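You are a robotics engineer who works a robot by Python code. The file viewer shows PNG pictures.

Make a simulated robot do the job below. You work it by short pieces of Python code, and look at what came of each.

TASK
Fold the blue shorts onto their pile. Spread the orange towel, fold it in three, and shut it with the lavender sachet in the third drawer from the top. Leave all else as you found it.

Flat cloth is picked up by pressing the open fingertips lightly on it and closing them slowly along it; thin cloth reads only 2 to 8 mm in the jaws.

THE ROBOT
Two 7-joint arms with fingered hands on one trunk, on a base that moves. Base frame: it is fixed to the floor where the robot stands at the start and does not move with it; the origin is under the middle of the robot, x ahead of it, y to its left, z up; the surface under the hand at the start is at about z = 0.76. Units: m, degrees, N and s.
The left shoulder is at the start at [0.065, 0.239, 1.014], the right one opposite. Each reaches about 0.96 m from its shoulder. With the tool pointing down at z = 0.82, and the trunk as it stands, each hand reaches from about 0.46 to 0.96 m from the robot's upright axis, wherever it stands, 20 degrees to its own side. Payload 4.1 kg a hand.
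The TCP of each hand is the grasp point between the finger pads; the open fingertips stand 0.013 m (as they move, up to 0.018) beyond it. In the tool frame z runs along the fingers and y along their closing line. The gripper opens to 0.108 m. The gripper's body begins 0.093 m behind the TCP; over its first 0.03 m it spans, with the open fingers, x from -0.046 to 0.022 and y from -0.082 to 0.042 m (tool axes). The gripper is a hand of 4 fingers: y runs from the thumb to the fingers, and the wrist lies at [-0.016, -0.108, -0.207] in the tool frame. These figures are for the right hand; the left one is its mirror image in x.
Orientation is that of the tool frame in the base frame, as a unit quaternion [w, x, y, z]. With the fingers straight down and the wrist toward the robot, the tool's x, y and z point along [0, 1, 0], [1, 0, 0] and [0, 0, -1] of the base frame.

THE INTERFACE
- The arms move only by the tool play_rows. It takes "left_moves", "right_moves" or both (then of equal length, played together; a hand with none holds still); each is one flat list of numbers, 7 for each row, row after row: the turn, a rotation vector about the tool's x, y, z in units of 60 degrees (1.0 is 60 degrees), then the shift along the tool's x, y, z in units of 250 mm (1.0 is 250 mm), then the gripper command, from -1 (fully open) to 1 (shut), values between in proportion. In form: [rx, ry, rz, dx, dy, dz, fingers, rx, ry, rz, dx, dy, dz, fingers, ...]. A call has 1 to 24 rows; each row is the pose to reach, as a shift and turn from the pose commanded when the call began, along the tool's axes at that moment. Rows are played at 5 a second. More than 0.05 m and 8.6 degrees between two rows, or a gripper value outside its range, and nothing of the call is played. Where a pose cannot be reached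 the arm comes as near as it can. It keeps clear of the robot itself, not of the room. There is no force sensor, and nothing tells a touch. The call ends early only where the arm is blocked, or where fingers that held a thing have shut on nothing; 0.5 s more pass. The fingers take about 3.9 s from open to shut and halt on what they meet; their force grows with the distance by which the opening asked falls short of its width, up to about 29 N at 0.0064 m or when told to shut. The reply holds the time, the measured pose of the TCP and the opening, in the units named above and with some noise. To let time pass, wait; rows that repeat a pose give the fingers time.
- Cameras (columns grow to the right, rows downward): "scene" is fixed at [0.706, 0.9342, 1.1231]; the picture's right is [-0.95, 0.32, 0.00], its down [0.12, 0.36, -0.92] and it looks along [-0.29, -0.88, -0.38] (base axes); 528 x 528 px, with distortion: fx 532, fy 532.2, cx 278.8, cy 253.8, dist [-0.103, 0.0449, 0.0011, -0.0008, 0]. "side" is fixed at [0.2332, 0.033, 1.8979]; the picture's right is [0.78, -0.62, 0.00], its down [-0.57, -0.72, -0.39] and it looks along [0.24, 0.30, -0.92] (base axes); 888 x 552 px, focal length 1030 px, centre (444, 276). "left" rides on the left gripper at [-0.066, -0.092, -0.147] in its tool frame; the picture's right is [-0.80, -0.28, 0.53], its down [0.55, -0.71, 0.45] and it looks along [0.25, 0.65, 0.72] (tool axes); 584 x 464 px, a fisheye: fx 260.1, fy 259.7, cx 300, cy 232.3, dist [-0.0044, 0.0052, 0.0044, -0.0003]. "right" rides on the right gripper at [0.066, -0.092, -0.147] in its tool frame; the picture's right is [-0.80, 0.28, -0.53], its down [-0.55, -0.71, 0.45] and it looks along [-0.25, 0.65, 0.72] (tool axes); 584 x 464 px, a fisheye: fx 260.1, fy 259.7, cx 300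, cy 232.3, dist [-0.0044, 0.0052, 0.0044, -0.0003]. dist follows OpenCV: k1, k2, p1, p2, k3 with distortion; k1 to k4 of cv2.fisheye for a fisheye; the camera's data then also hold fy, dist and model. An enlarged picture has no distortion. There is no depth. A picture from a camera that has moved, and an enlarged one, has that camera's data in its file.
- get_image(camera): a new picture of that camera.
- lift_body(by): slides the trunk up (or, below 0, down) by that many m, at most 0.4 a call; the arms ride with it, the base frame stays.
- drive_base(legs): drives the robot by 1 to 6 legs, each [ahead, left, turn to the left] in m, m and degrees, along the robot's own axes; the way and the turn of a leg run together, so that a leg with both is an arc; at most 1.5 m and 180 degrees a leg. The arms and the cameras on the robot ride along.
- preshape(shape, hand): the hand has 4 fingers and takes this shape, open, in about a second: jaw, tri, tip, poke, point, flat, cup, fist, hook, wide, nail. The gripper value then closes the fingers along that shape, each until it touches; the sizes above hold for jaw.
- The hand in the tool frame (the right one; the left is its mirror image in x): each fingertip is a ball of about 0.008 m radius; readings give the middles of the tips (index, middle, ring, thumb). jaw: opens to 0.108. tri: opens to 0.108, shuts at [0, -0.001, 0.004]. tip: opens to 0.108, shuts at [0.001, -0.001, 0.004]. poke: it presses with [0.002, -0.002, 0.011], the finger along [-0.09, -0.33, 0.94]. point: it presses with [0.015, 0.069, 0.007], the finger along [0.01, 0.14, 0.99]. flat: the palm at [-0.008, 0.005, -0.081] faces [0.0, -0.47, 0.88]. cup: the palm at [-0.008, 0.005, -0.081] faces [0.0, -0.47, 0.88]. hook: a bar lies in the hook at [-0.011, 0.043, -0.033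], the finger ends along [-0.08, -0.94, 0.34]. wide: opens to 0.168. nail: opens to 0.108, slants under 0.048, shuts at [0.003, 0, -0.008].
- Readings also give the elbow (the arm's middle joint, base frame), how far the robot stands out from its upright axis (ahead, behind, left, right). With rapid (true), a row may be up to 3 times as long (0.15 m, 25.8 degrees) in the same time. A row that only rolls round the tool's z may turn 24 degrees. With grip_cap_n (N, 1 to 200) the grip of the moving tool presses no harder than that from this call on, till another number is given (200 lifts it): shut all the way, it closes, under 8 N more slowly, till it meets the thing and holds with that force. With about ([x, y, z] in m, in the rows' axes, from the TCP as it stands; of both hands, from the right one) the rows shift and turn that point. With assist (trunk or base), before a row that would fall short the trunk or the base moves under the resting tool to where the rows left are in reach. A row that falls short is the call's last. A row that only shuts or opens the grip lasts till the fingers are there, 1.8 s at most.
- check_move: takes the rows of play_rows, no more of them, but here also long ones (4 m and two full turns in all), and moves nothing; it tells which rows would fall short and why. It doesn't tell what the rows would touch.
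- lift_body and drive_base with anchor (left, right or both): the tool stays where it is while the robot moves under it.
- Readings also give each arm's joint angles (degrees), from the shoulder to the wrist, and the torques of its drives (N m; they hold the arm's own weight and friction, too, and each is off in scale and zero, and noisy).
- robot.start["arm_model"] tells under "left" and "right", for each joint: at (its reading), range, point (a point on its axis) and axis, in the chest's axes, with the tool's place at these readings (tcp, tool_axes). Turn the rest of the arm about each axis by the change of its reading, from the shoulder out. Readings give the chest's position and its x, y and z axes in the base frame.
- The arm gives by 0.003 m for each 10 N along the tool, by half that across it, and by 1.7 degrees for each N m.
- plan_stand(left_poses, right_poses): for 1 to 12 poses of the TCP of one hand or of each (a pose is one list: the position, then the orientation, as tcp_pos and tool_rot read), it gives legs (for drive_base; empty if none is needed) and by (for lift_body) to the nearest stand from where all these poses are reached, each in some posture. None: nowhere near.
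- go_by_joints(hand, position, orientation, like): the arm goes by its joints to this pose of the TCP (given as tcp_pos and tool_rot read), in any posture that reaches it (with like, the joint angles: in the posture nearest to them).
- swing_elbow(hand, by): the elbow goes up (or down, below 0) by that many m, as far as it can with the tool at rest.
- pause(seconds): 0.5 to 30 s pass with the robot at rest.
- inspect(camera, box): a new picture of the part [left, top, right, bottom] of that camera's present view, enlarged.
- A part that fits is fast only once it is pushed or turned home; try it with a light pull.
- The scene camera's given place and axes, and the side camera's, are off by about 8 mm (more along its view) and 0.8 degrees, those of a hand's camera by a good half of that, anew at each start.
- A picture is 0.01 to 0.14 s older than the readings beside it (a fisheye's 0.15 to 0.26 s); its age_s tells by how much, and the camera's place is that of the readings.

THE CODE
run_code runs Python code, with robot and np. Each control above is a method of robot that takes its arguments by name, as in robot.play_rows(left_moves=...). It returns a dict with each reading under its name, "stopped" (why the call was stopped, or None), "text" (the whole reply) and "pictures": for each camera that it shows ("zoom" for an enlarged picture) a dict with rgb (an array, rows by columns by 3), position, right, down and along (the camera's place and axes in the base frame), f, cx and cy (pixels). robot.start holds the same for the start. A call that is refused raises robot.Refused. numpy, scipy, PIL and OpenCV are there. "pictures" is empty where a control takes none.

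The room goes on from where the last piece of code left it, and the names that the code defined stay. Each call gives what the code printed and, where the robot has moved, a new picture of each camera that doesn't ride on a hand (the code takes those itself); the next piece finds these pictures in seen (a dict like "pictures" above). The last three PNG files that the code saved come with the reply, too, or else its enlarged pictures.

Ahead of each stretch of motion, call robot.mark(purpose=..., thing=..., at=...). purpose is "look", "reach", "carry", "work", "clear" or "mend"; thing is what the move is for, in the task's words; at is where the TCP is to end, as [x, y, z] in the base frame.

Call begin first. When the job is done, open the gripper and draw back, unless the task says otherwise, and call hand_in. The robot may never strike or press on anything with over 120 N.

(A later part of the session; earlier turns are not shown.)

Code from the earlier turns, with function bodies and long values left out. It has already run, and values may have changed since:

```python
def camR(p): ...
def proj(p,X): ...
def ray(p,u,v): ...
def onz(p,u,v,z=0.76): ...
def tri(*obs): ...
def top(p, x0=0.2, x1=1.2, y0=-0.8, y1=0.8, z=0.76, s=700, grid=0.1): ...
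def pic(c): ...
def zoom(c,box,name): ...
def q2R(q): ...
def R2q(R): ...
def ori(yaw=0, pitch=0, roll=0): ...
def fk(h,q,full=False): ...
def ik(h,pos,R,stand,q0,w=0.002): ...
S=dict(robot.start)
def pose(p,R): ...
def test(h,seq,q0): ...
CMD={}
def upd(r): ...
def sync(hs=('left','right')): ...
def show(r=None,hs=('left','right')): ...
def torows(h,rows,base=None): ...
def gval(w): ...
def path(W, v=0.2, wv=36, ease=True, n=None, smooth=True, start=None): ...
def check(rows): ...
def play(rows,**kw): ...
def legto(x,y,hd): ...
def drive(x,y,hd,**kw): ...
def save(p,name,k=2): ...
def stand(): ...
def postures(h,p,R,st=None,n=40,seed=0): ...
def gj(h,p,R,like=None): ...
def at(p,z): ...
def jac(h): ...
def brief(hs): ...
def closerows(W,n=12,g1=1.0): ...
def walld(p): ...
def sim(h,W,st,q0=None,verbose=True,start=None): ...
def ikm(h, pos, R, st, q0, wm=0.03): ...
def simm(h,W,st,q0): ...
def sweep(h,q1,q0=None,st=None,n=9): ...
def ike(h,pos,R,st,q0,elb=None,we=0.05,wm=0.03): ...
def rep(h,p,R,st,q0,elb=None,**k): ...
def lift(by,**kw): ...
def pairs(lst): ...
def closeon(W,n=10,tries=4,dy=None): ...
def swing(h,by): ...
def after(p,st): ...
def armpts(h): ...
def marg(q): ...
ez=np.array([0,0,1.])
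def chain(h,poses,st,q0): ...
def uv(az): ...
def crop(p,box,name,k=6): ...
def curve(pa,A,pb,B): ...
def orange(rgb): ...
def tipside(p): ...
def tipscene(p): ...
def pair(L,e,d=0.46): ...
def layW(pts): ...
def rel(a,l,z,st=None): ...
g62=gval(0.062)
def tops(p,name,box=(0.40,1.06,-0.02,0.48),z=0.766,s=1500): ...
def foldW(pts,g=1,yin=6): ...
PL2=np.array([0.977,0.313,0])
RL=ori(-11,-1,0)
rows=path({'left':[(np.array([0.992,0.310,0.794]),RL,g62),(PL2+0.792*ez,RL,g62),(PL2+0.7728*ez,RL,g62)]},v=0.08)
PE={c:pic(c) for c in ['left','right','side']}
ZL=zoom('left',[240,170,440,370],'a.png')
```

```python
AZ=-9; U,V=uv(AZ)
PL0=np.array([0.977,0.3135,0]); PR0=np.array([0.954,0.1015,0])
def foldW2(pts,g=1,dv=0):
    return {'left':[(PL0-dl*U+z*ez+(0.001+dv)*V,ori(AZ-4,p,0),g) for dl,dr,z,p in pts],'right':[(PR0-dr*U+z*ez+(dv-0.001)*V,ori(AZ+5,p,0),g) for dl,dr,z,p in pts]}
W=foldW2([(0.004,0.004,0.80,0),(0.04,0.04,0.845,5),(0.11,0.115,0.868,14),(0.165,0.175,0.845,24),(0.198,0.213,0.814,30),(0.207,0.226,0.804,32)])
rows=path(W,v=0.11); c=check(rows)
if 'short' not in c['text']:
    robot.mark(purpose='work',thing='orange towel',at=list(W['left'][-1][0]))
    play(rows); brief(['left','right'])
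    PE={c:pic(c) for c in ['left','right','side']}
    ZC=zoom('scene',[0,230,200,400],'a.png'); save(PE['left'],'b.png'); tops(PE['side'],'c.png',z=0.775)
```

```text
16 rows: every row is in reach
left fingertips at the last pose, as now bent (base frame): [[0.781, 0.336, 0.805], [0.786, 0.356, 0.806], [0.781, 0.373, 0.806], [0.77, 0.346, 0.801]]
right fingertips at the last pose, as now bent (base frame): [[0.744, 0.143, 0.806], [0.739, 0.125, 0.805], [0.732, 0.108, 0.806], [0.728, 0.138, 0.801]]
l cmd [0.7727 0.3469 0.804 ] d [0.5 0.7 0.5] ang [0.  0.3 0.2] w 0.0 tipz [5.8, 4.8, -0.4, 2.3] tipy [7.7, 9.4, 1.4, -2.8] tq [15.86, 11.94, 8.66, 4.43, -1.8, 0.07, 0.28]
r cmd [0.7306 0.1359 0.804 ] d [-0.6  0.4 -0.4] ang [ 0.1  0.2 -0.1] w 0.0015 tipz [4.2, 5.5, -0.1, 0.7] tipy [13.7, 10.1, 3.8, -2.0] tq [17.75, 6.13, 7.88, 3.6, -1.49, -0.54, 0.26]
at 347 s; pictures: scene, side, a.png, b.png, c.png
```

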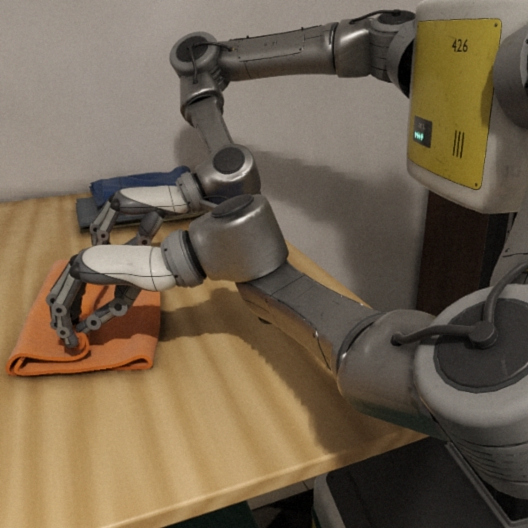

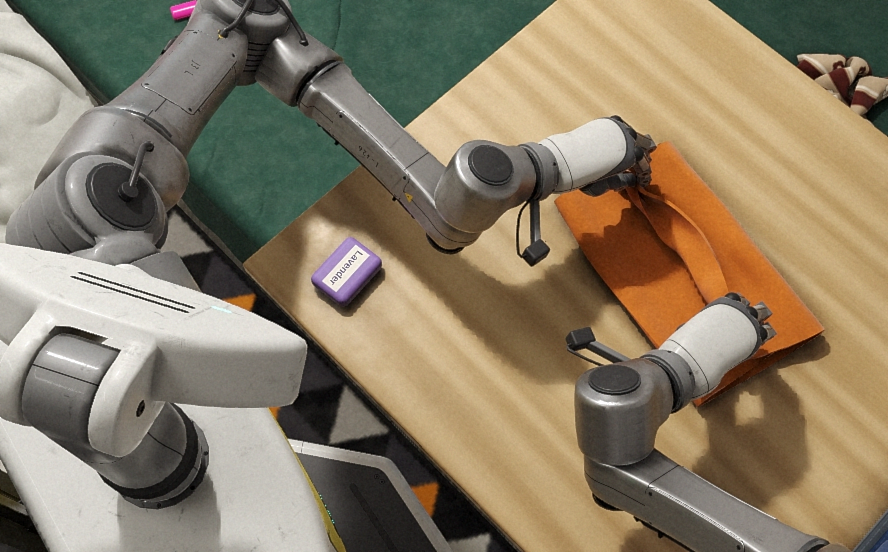

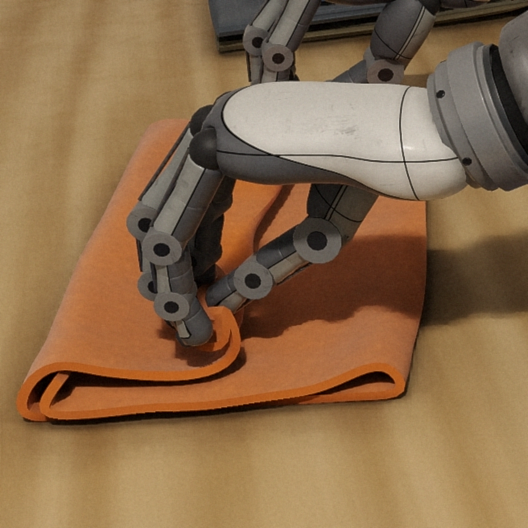

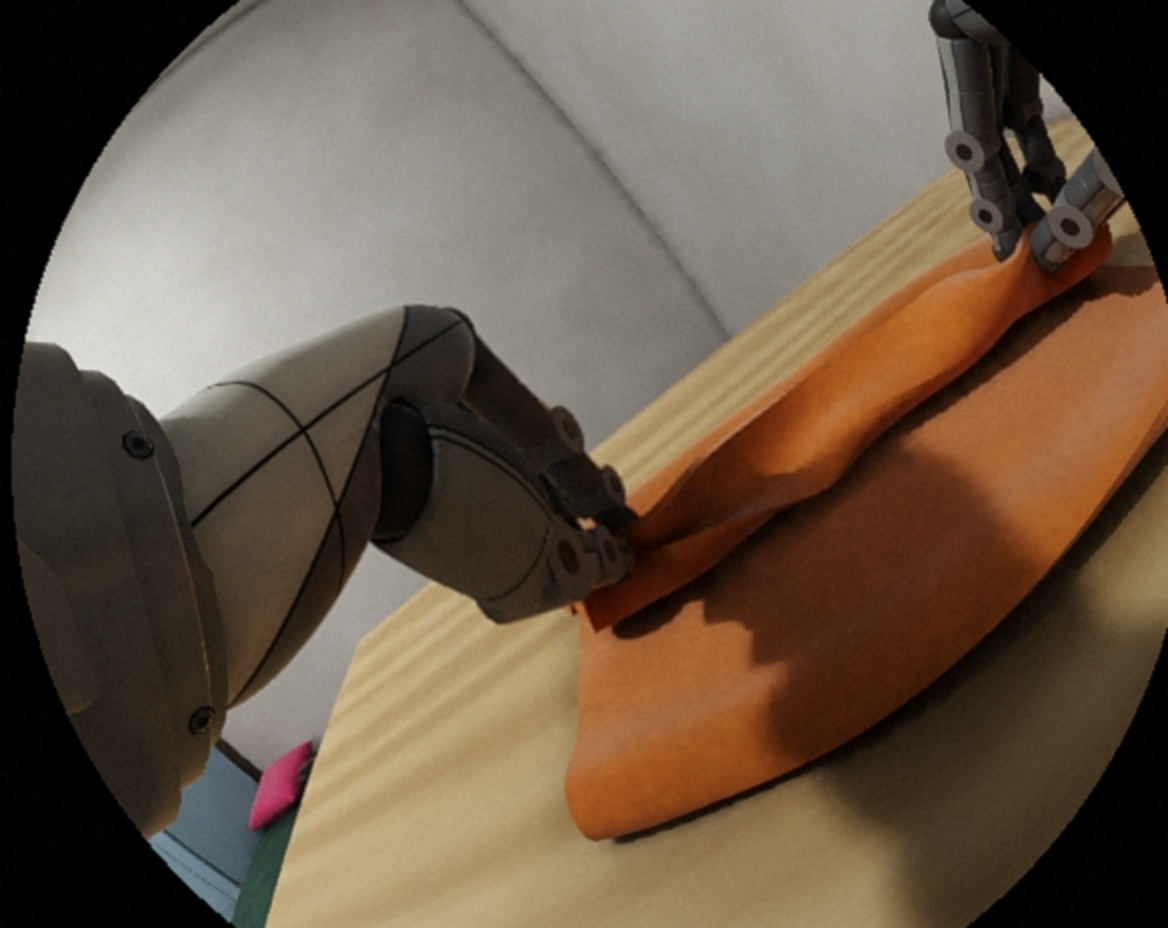

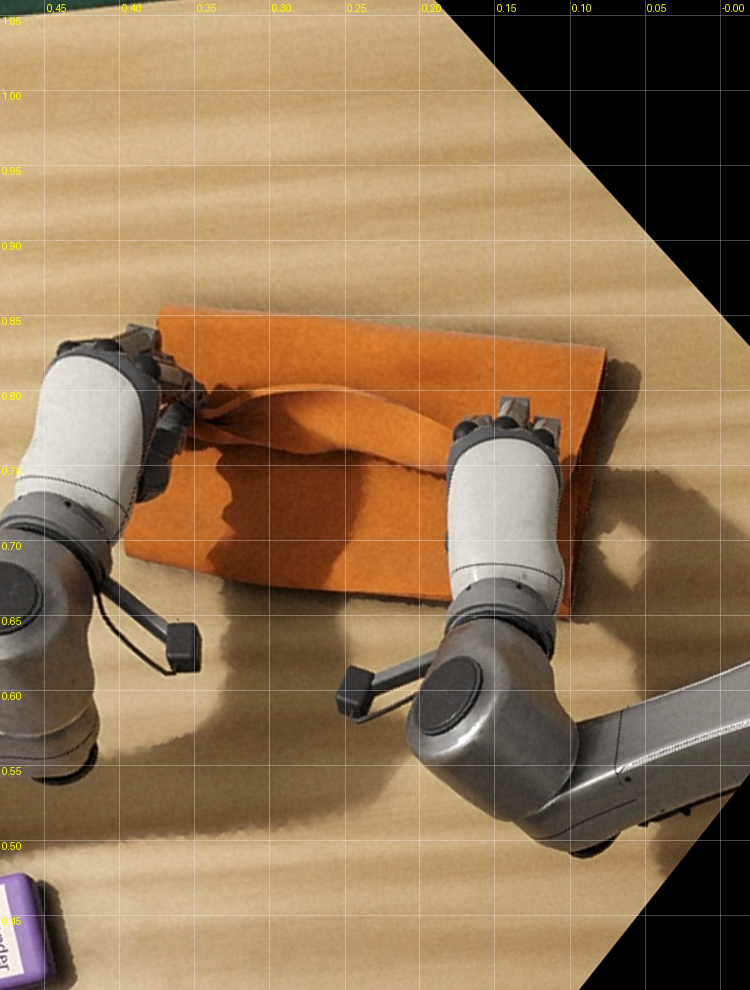

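```python
print(S['left_elbow'],S['left_joint angles'],S['right_elbow'],S['right_joint angles'])
r1=path(foldW2([(0.222,0.243,0.814,26)],g=g62),n=8); s1={h:r1[h][-1] for h in r1}
r2=path(foldW2([(0.255,0.272,0.822,20),(0.275,0.29,0.85,14)],g=g62),v=0.1,start=s1)
rows={h:r1[h]+r2[h] for h in r1}; c=check(rows)
if 'short' not in c['text']:
    robot.mark(purpose='clear',thing='orange towel',at=list(rows['left'][-1][0]))
    play(rows); show()
    PE={c:pic(c) for c in ['left','right','side']}
    ZC=zoom('scene',[0,230,200,400],'a.png'); save(PE['left'],'b.png'); tops(PE['side'],'c.png',z=0.775)
```

```text
[0.489, 0.733, 0.924] [44.5, 49.1, -73.5, 119.2, -15.0, -68.6, 90.6] [0.515, -0.167, 1.07] [76.9, 47.0, -113.7, 124.2, -7.3, -88.0, 126.2]
14 rows: every row is in reach
left fingertips at the last pose, as now bent (base frame): [[0.712, 0.346, 0.846], [0.718, 0.365, 0.847], [0.713, 0.384, 0.85], [0.703, 0.357, 0.847]]
right fingertips at the last pose, as now bent (base frame): [[0.682, 0.154, 0.848], [0.677, 0.135, 0.847], [0.668, 0.118, 0.85], [0.666, 0.148, 0.848]]
t 349.8 stopped None base [0.12, 0.2823, -4.4] chest [0.1269, 0.2833, 1.096]
  left [0.7056 0.3579 0.8506] cmd [0.7055 0.3575 0.85  ] dang 0.11 w 0.0603 q [53.1, 54.0, -70.1, 136.1, 15.6, -83.9, 84.6] elb [0.512, 0.743, 0.983]
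    tips [[-0.0085, 0.0394, 0.0044], [0.0099, 0.0385, 0.0044], [0.0278, 0.0388, -0.0006], [0.0044, -0.0397, 0.0033]] tq [15.88, 12.0, 7.8, 2.94, -1.95, 0.14, 0.31]
  right [0.6671 0.1465 0.85  ] cmd [0.6674 0.1459 0.85  ] dang 0.31 w 0.0589 q [85.5, 52.6, -107.0, 139.2, 19.0, -85.7, 121.0] elb [0.508, -0.18, 1.135]
    tips [[0.0079, 0.0381, 0.0034], [-0.0091, 0.0382, 0.0046], [-0.028, 0.0391, -0.0001], [-0.0038, -0.0386, 0.0024]] tq [17.3, 4.63, 8.17, 2.6, -1.53, -0.4, 0.12]
at 350 s; pictures: scene, side, a.png, b.png, c.png
```

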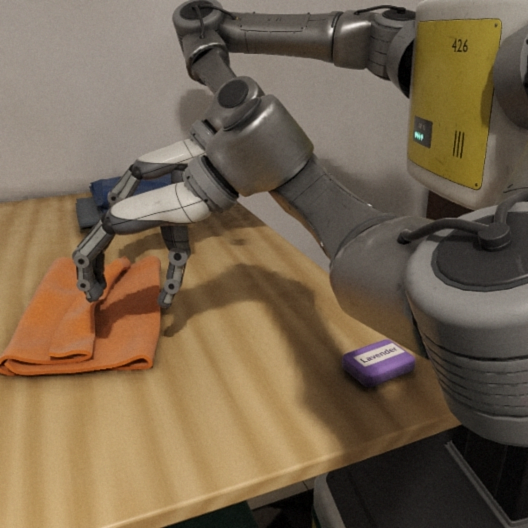

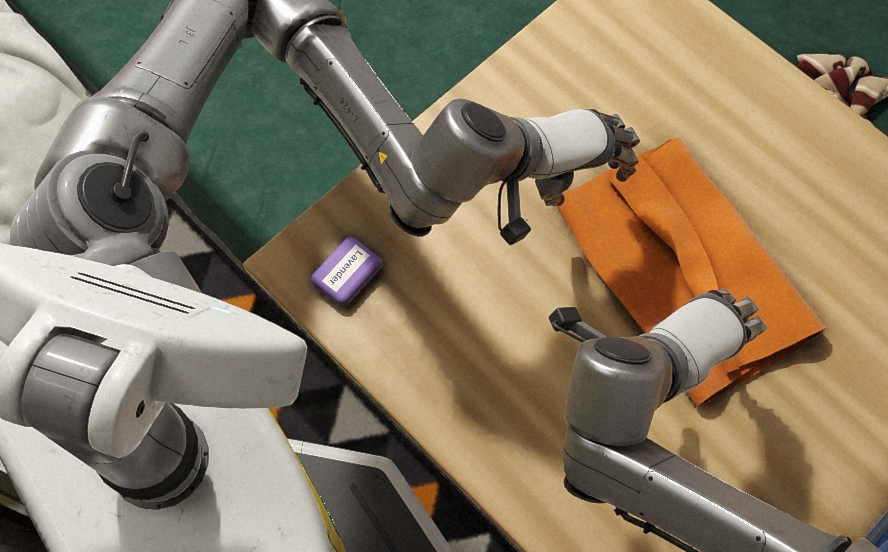

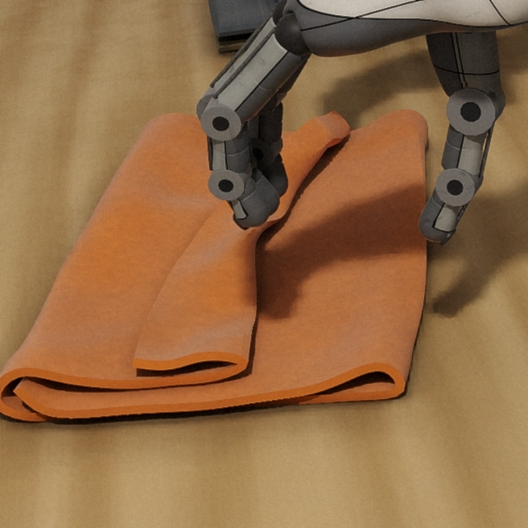

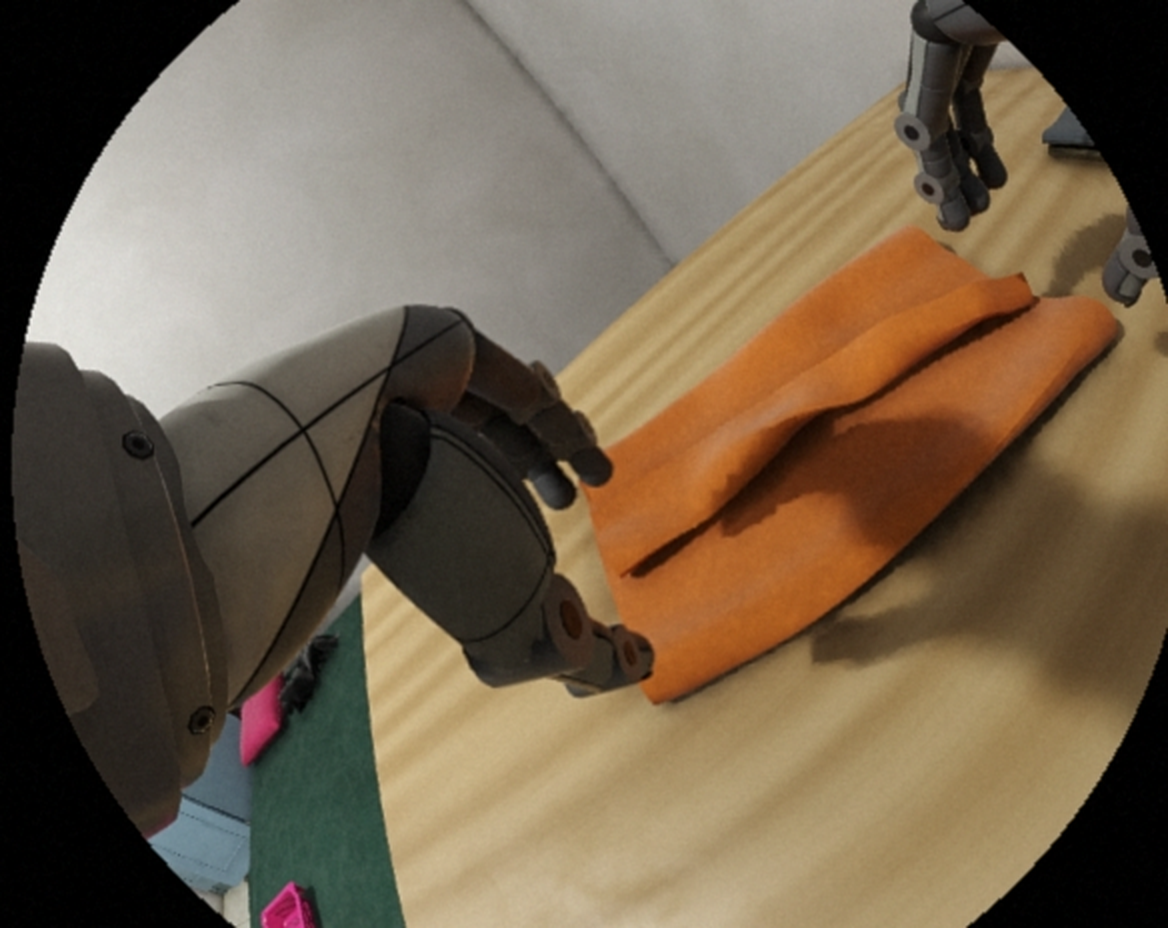

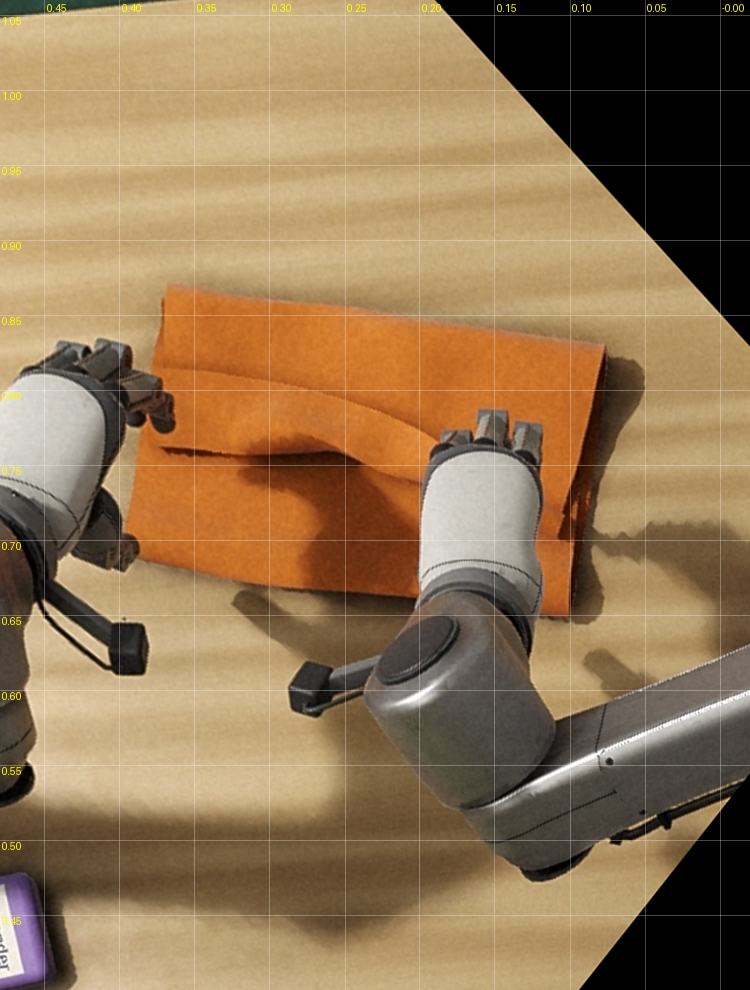

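```python
ZS=zoom('side',[600,120,760,280],'a.png')
for n,(u,v) in dict(lipcorner=(134,365),hem=(246,366),farfold=(0,400),nearfold=(405,385),flaplow=(150,383)).items():
    d=ray(ZC,u,v); o=np.array(ZC['position'])
    d=d[1] if isinstance(d,tuple) else d
    t_=((np.array([0.78,0.378,0])-o)@V)/(d@V); print(n,np.round(o+t_*d+[0.013,0,0],3))
d=ray(ZC,150,424); d=d[1] if isinstance(d,tuple) else d; t_=((np.array([0.78,0.378,0])-o)@V)/(d@V); print('table',o+t_*d)
save(PE['right'],'b.png')
```

```text
lipcorner [0.806 0.376 0.794]
hem [0.761 0.383 0.788]
farfold [0.863 0.367 0.782]
nearfold [0.694 0.394 0.77 ]
flaplow [0.801 0.377 0.784]
table [0.79152247 0.37617502 0.76238762]
at 350 s; pictures: a.png, b.png
```

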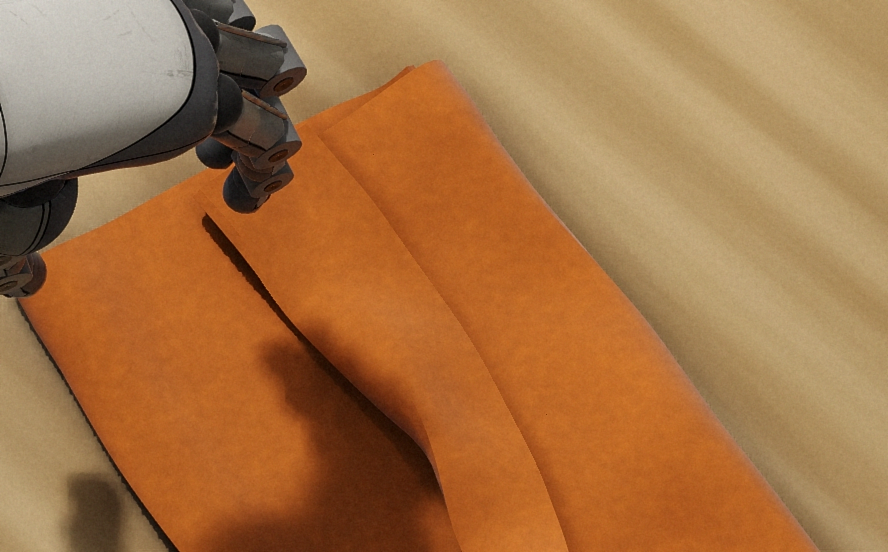

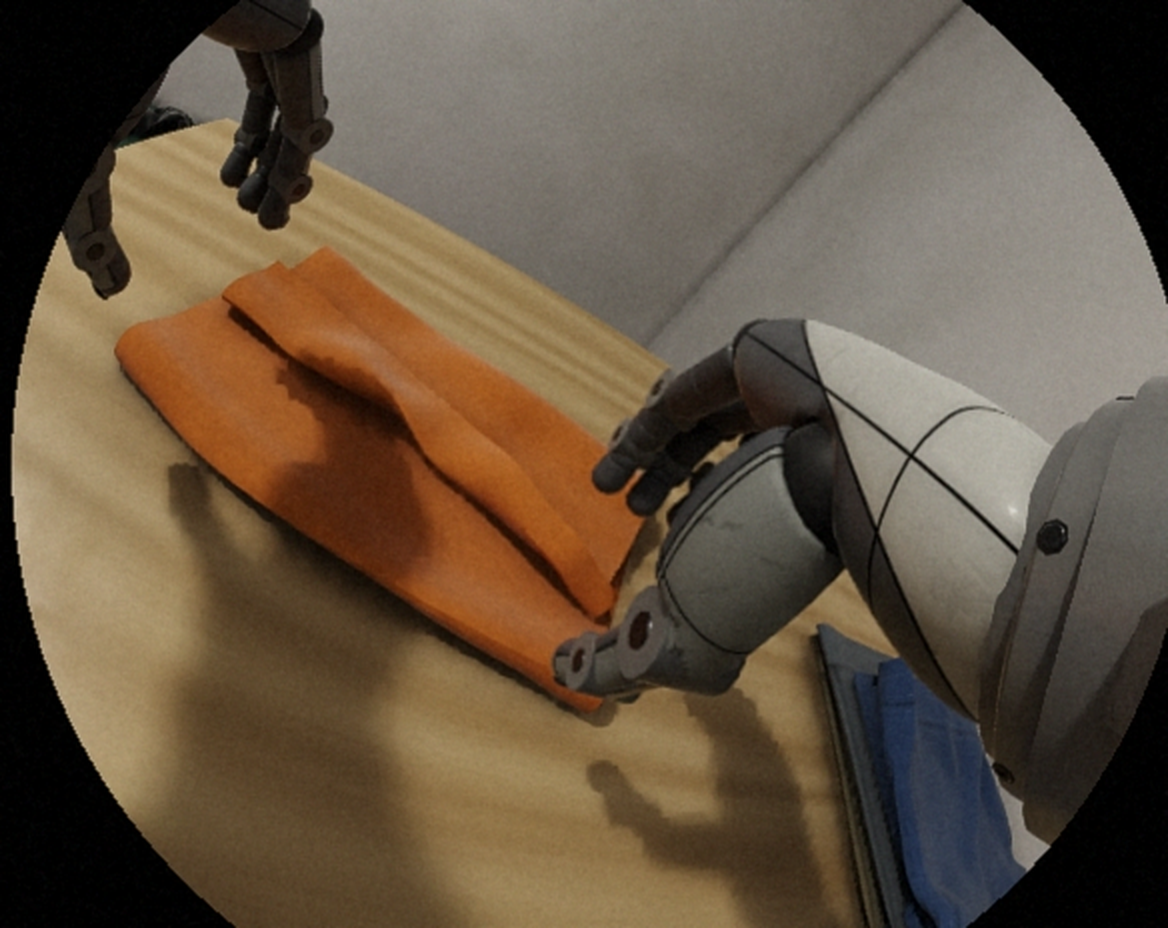

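```python
def tipW(pts,yaw,g,tip=(0.0,0.039,0.004)):
    out=[]
    for x,y,z,p in pts:
        R=ori(yaw,p,0); out.append((np.array([x,y,z])-R.apply(tip),R,g))
    return out
y0=0.298
f=lambda x: y0+(0.83-x)*np.tan(np.radians(9))
W={'left':tipW([(0.81,0.31,0.835,-10),(0.838,f(0.838),0.812,-20),(0.832,f(0.832),0.793,-22),(0.815,f(0.815),0.789,-22),(0.775,f(0.775),0.790,-22),(0.74,f(0.74),0.795,-20),(0.71,f(0.71),0.802,-16),(0.69,f(0.69),0.825,-10)],-14,g62)}
rows=path(W,v=0.085); c=check(rows)
if 'short' not in c['text']:
    robot.mark(purpose='mend',thing='top flap of the orange towel',at=list(W['left'][-2][0]))
    play(rows); brief(['left'])
    PE={c:pic(c) for c in ['left','right','side']}
    ZC=zoom('scene',[0,230,200,400],'a.png'); save(PE['right'],'b.png'); tops(PE['side'],'c.png',z=0.778)
```

```text
20 rows: every row is in reach
left fingertips at the last pose, as now bent (base frame): [[0.688, 0.312, 0.825], [0.693, 0.33, 0.825], [0.698, 0.348, 0.829], [0.617, 0.343, 0.839]]
l cmd [0.6534 0.3293 0.8357] d [ 0.5  0.  -0.1] ang [-0.2 -0.1  0.2] w 0.0603 tipz [4.4, 4.4, -0.6, 3.3] tipy [39.4, 38.5, 38.8, -39.7] tq [17.77, 11.01, 9.33, 1.77, -1.77, 0.28, 0.26]
at 354 s; pictures: scene, side, a.png, b.png, c.png
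```

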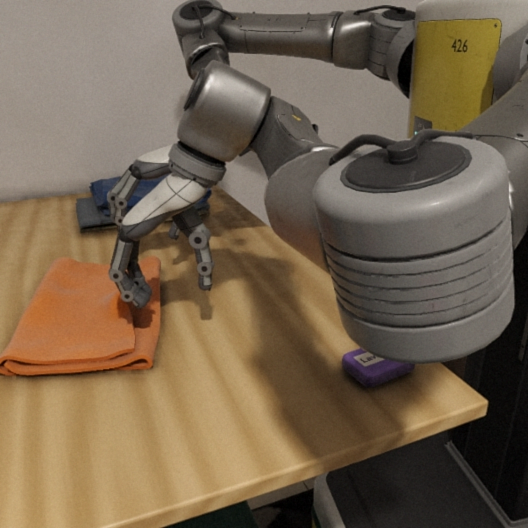

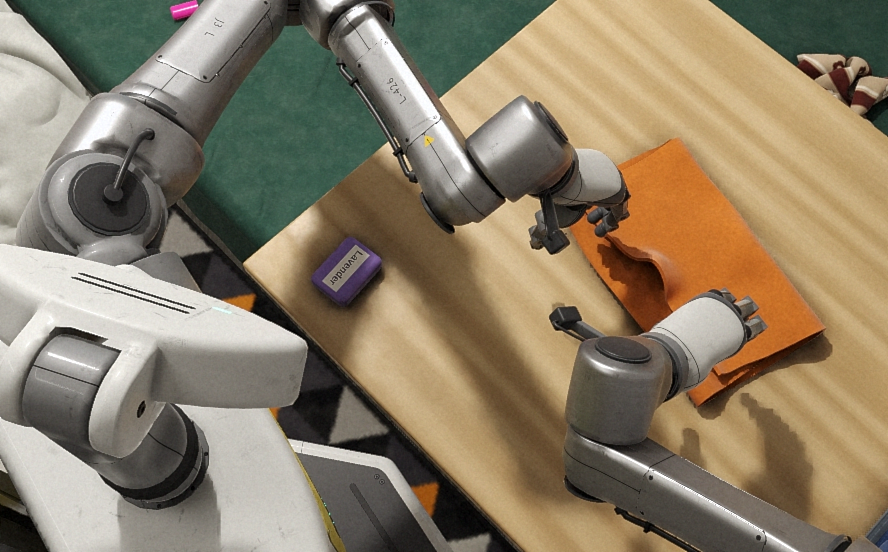

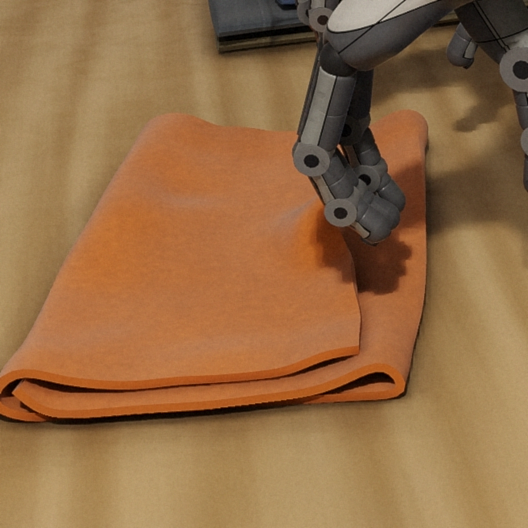

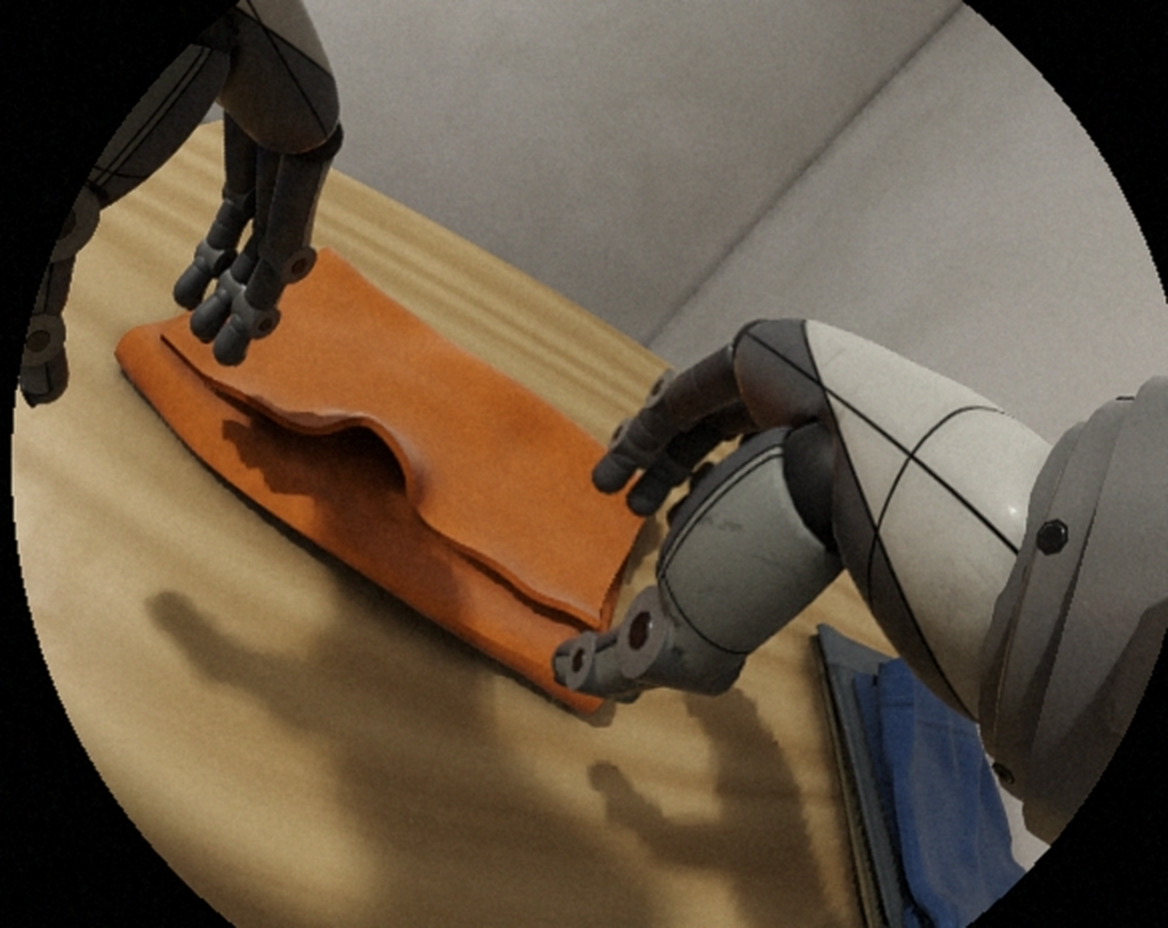

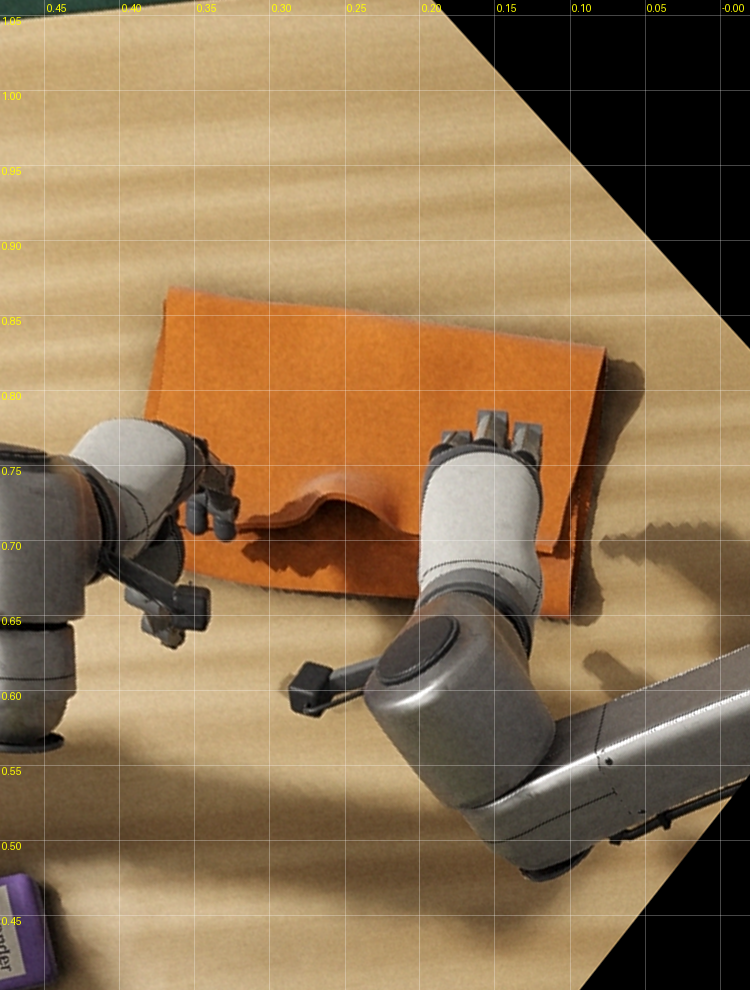

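```python
hd=stand()[2]
WR=tipW([(0.715,0.20,0.845,4),(0.722,0.262,0.828,-4),(0.721,0.260,0.797,-5),(0.715,0.215,0.792,-5),(0.709,0.17,0.792,-5),(0.705,0.145,0.812,-4),(0.715,0.13,0.90,0)],-2,g62)
pl=np.array(CMD['left'][0]); tl=rel(0.565,0.20,0.90); Rt=ori(hd+29,0,0)
from scipy.spatial.transform import Slerp, Rotation as Rot
rr=path({'right':WR},v=0.10); n=len(rr['right'])
rl=path({'left':[(np.array([0.665,0.40,0.885]),ori(0,-5,0),-0.6),(tl,Rt,-1)]},n=10)
rows={'left':rl['left']+[rl['left'][-1]]*(n-10),'right':rr['right']}
print(n); c=check(rows)
if 'short' not in c['text']:
    robot.mark(purpose='mend',thing='top flap of the orange towel',at=list(WR[4][0]))
    play(rows); show()
    PE={c:pic(c) for c in ['left','right','side']}
    ZC=zoom('scene',[0,230,200,400],'a.png'); save(PE['right'],'b.png'); tops(PE['side'],'c.png',z=0.778)
```

```text
21
21 rows: every row is in reach
left fingertips at the last pose, as now bent (base frame): [[0.738, 0.447, 0.896], [0.73, 0.464, 0.896], [0.722, 0.481, 0.9], [0.662, 0.426, 0.897]]
right fingertips at the last pose, as now bent (base frame): [[0.714, 0.138, 0.9], [0.713, 0.121, 0.9], [0.714, 0.102, 0.904], [0.638, 0.129, 0.901]]
t 358.9 stopped None base [0.12, 0.2823, -4.4] chest [0.1271, 0.2834, 1.095]
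  left [0.699  0.4388 0.9006] cmd [0.6987 0.4384 0.9   ] dang 0.27 w 0.1049 q [68.4, 59.9, -67.9, 137.4, 50.9, -106.5, 115.3] elb [0.534, 0.746, 1.078]
    tips [[-0.0086, 0.0613, 0.0038], [0.0089, 0.0616, 0.0038], [0.0279, 0.0612, 0.0], [0.007, -0.0614, 0.0015]] tq [16.65, 11.46, 9.09, 1.45, -1.91, -0.34, 0.24]
  right [0.6761 0.1317 0.9043] cmd [0.676  0.1314 0.904 ] dang 0.33 w 0.0589 q [95.1, 60.2, -98.7, 136.7, 48.6, -72.2, 105.5] elb [0.479, -0.199, 1.204]
    tips [[0.0079, 0.0381, 0.0034], [-0.0091, 0.0382, 0.0046], [-0.028, 0.0391, -0.0001], [-0.0038, -0.0386, 0.0024]] tq [17.23, 4.05, 8.51, 0.22, -1.42, -0.09, 0.21]
at 359 s; pictures: scene, side, a.png, b.png, c.png
```

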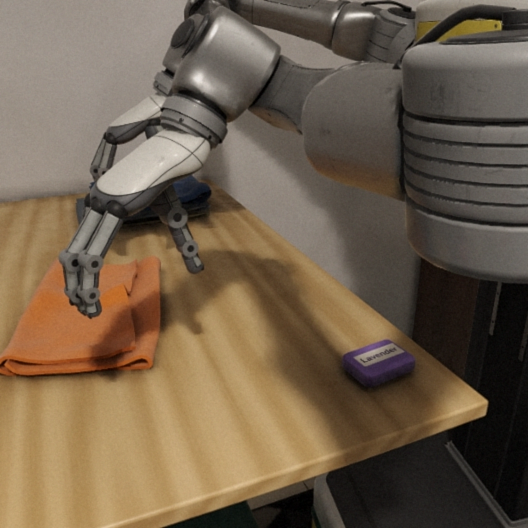

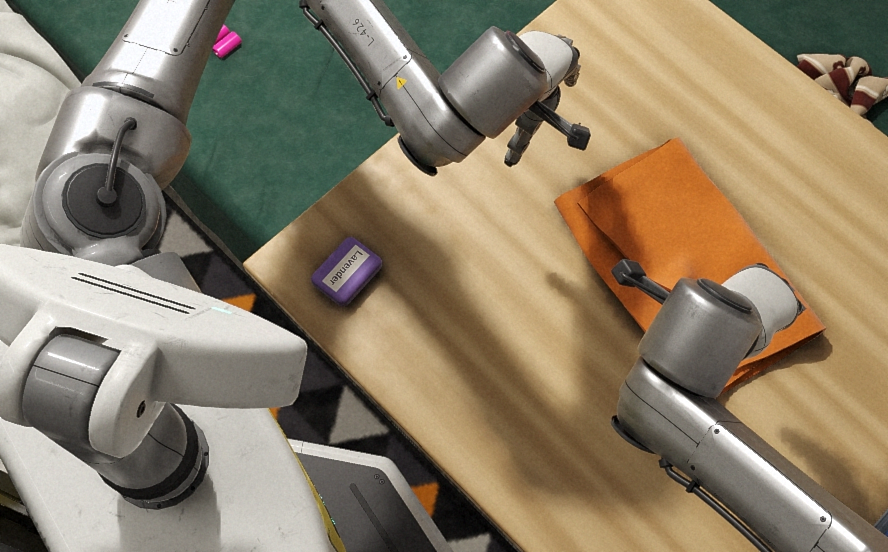

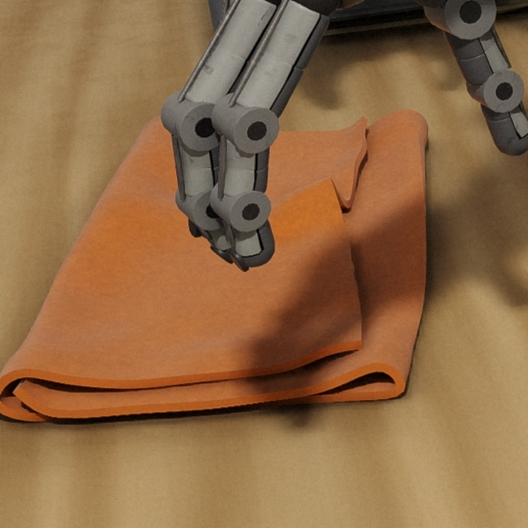

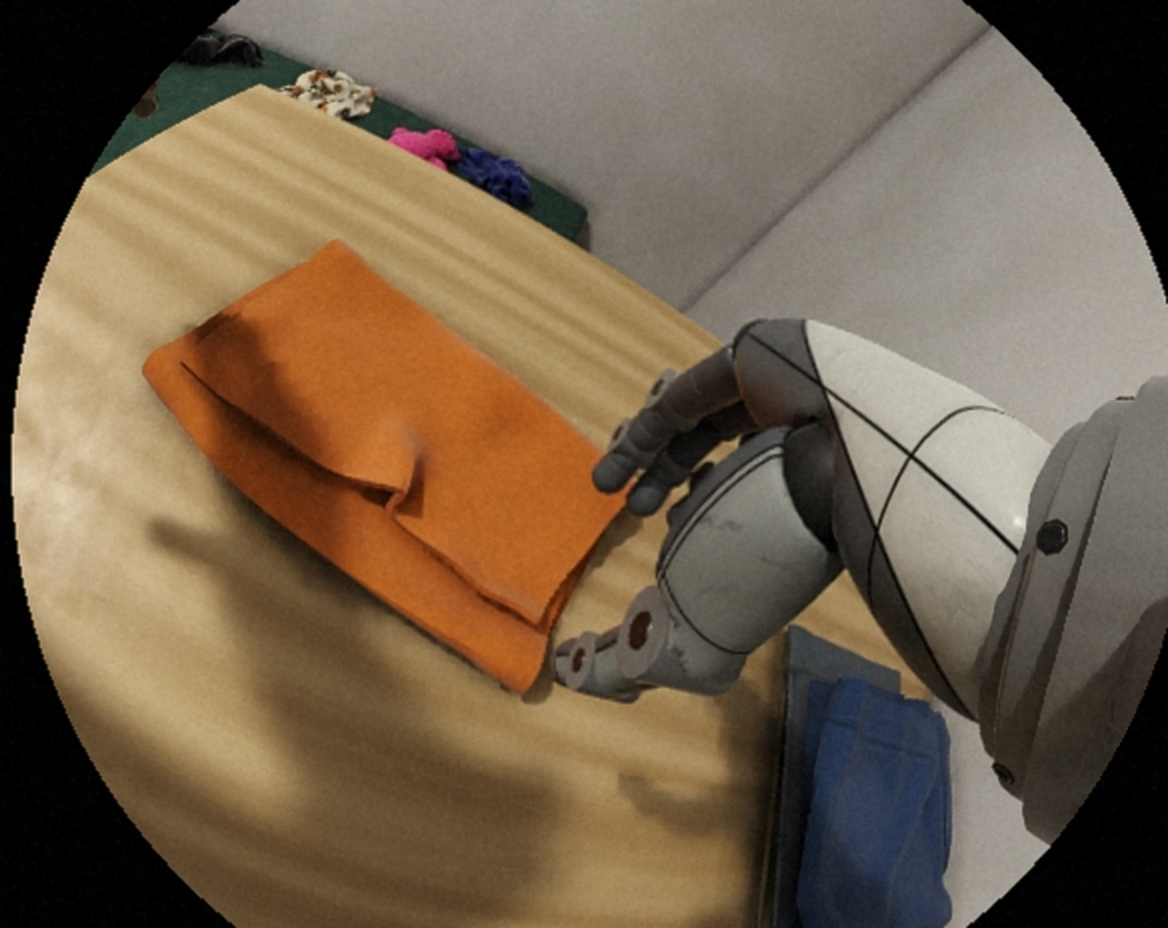

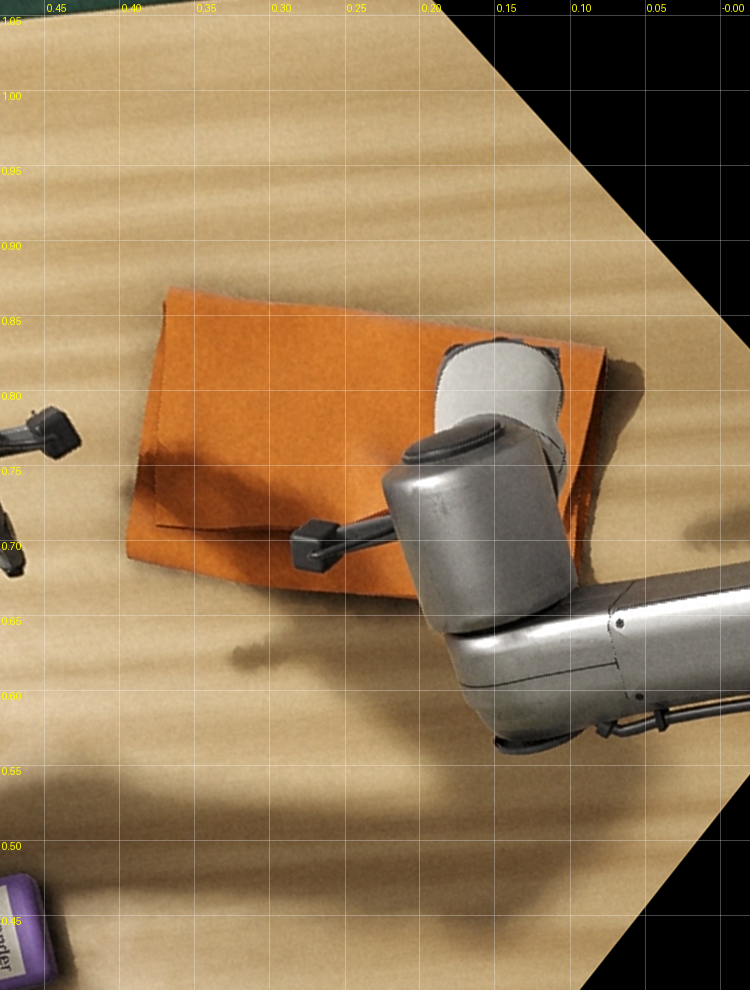

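```python
robot.mark(purpose='reach',thing='lavender sachet',at=[0.442,0.470,0.90])
drive(-0.155,0.423,-15); show()
PF={c:pic(c) for c in ['left','right','side','scene']}
save(PF['left'],'a.png'); save(PF['right'],'b.png'); tops(PF['side'],'c.png',box=(0.32,1.0,-0.02,0.6),z=0.785)
```

```text
t 361.6 stopped None base [-0.1514, 0.4238, -15.1] chest [-0.1524, 0.421, 1.0946]
  left [0.4415 0.4698 0.9008] cmd [0.4415 0.4698 0.9008] dang 0.0 w 0.1049 q [68.2, 60.0, -67.9, 136.9, 50.8, -106.0, 114.9] elb [0.335, 0.804, 1.078]
    tips [[-0.0086, 0.0613, 0.0038], [0.0089, 0.0616, 0.0038], [0.0279, 0.0612, 0.0], [0.007, -0.0614, 0.0015]] tq [16.92, 11.82, 8.99, 1.51, -2.09, -0.26, 0.3]
  right [0.3627 0.1721 0.9038] cmd [0.3627 0.1721 0.9038] dang 0.0 w 0.0589 q [95.0, 59.8, -98.8, 136.2, 48.4, -72.2, 105.5] elb [0.111, -0.114, 1.203]
    tips [[0.0079, 0.0381, 0.0034], [-0.0091, 0.0382, 0.0046], [-0.028, 0.0391, -0.0001], [-0.0038, -0.0386, 0.0024]] tq [16.77, 4.12, 9.12, 0.8, -1.57, 0.08, 0.22]
at 362 s; pictures: scene, side, a.png, b.png, c.png
```

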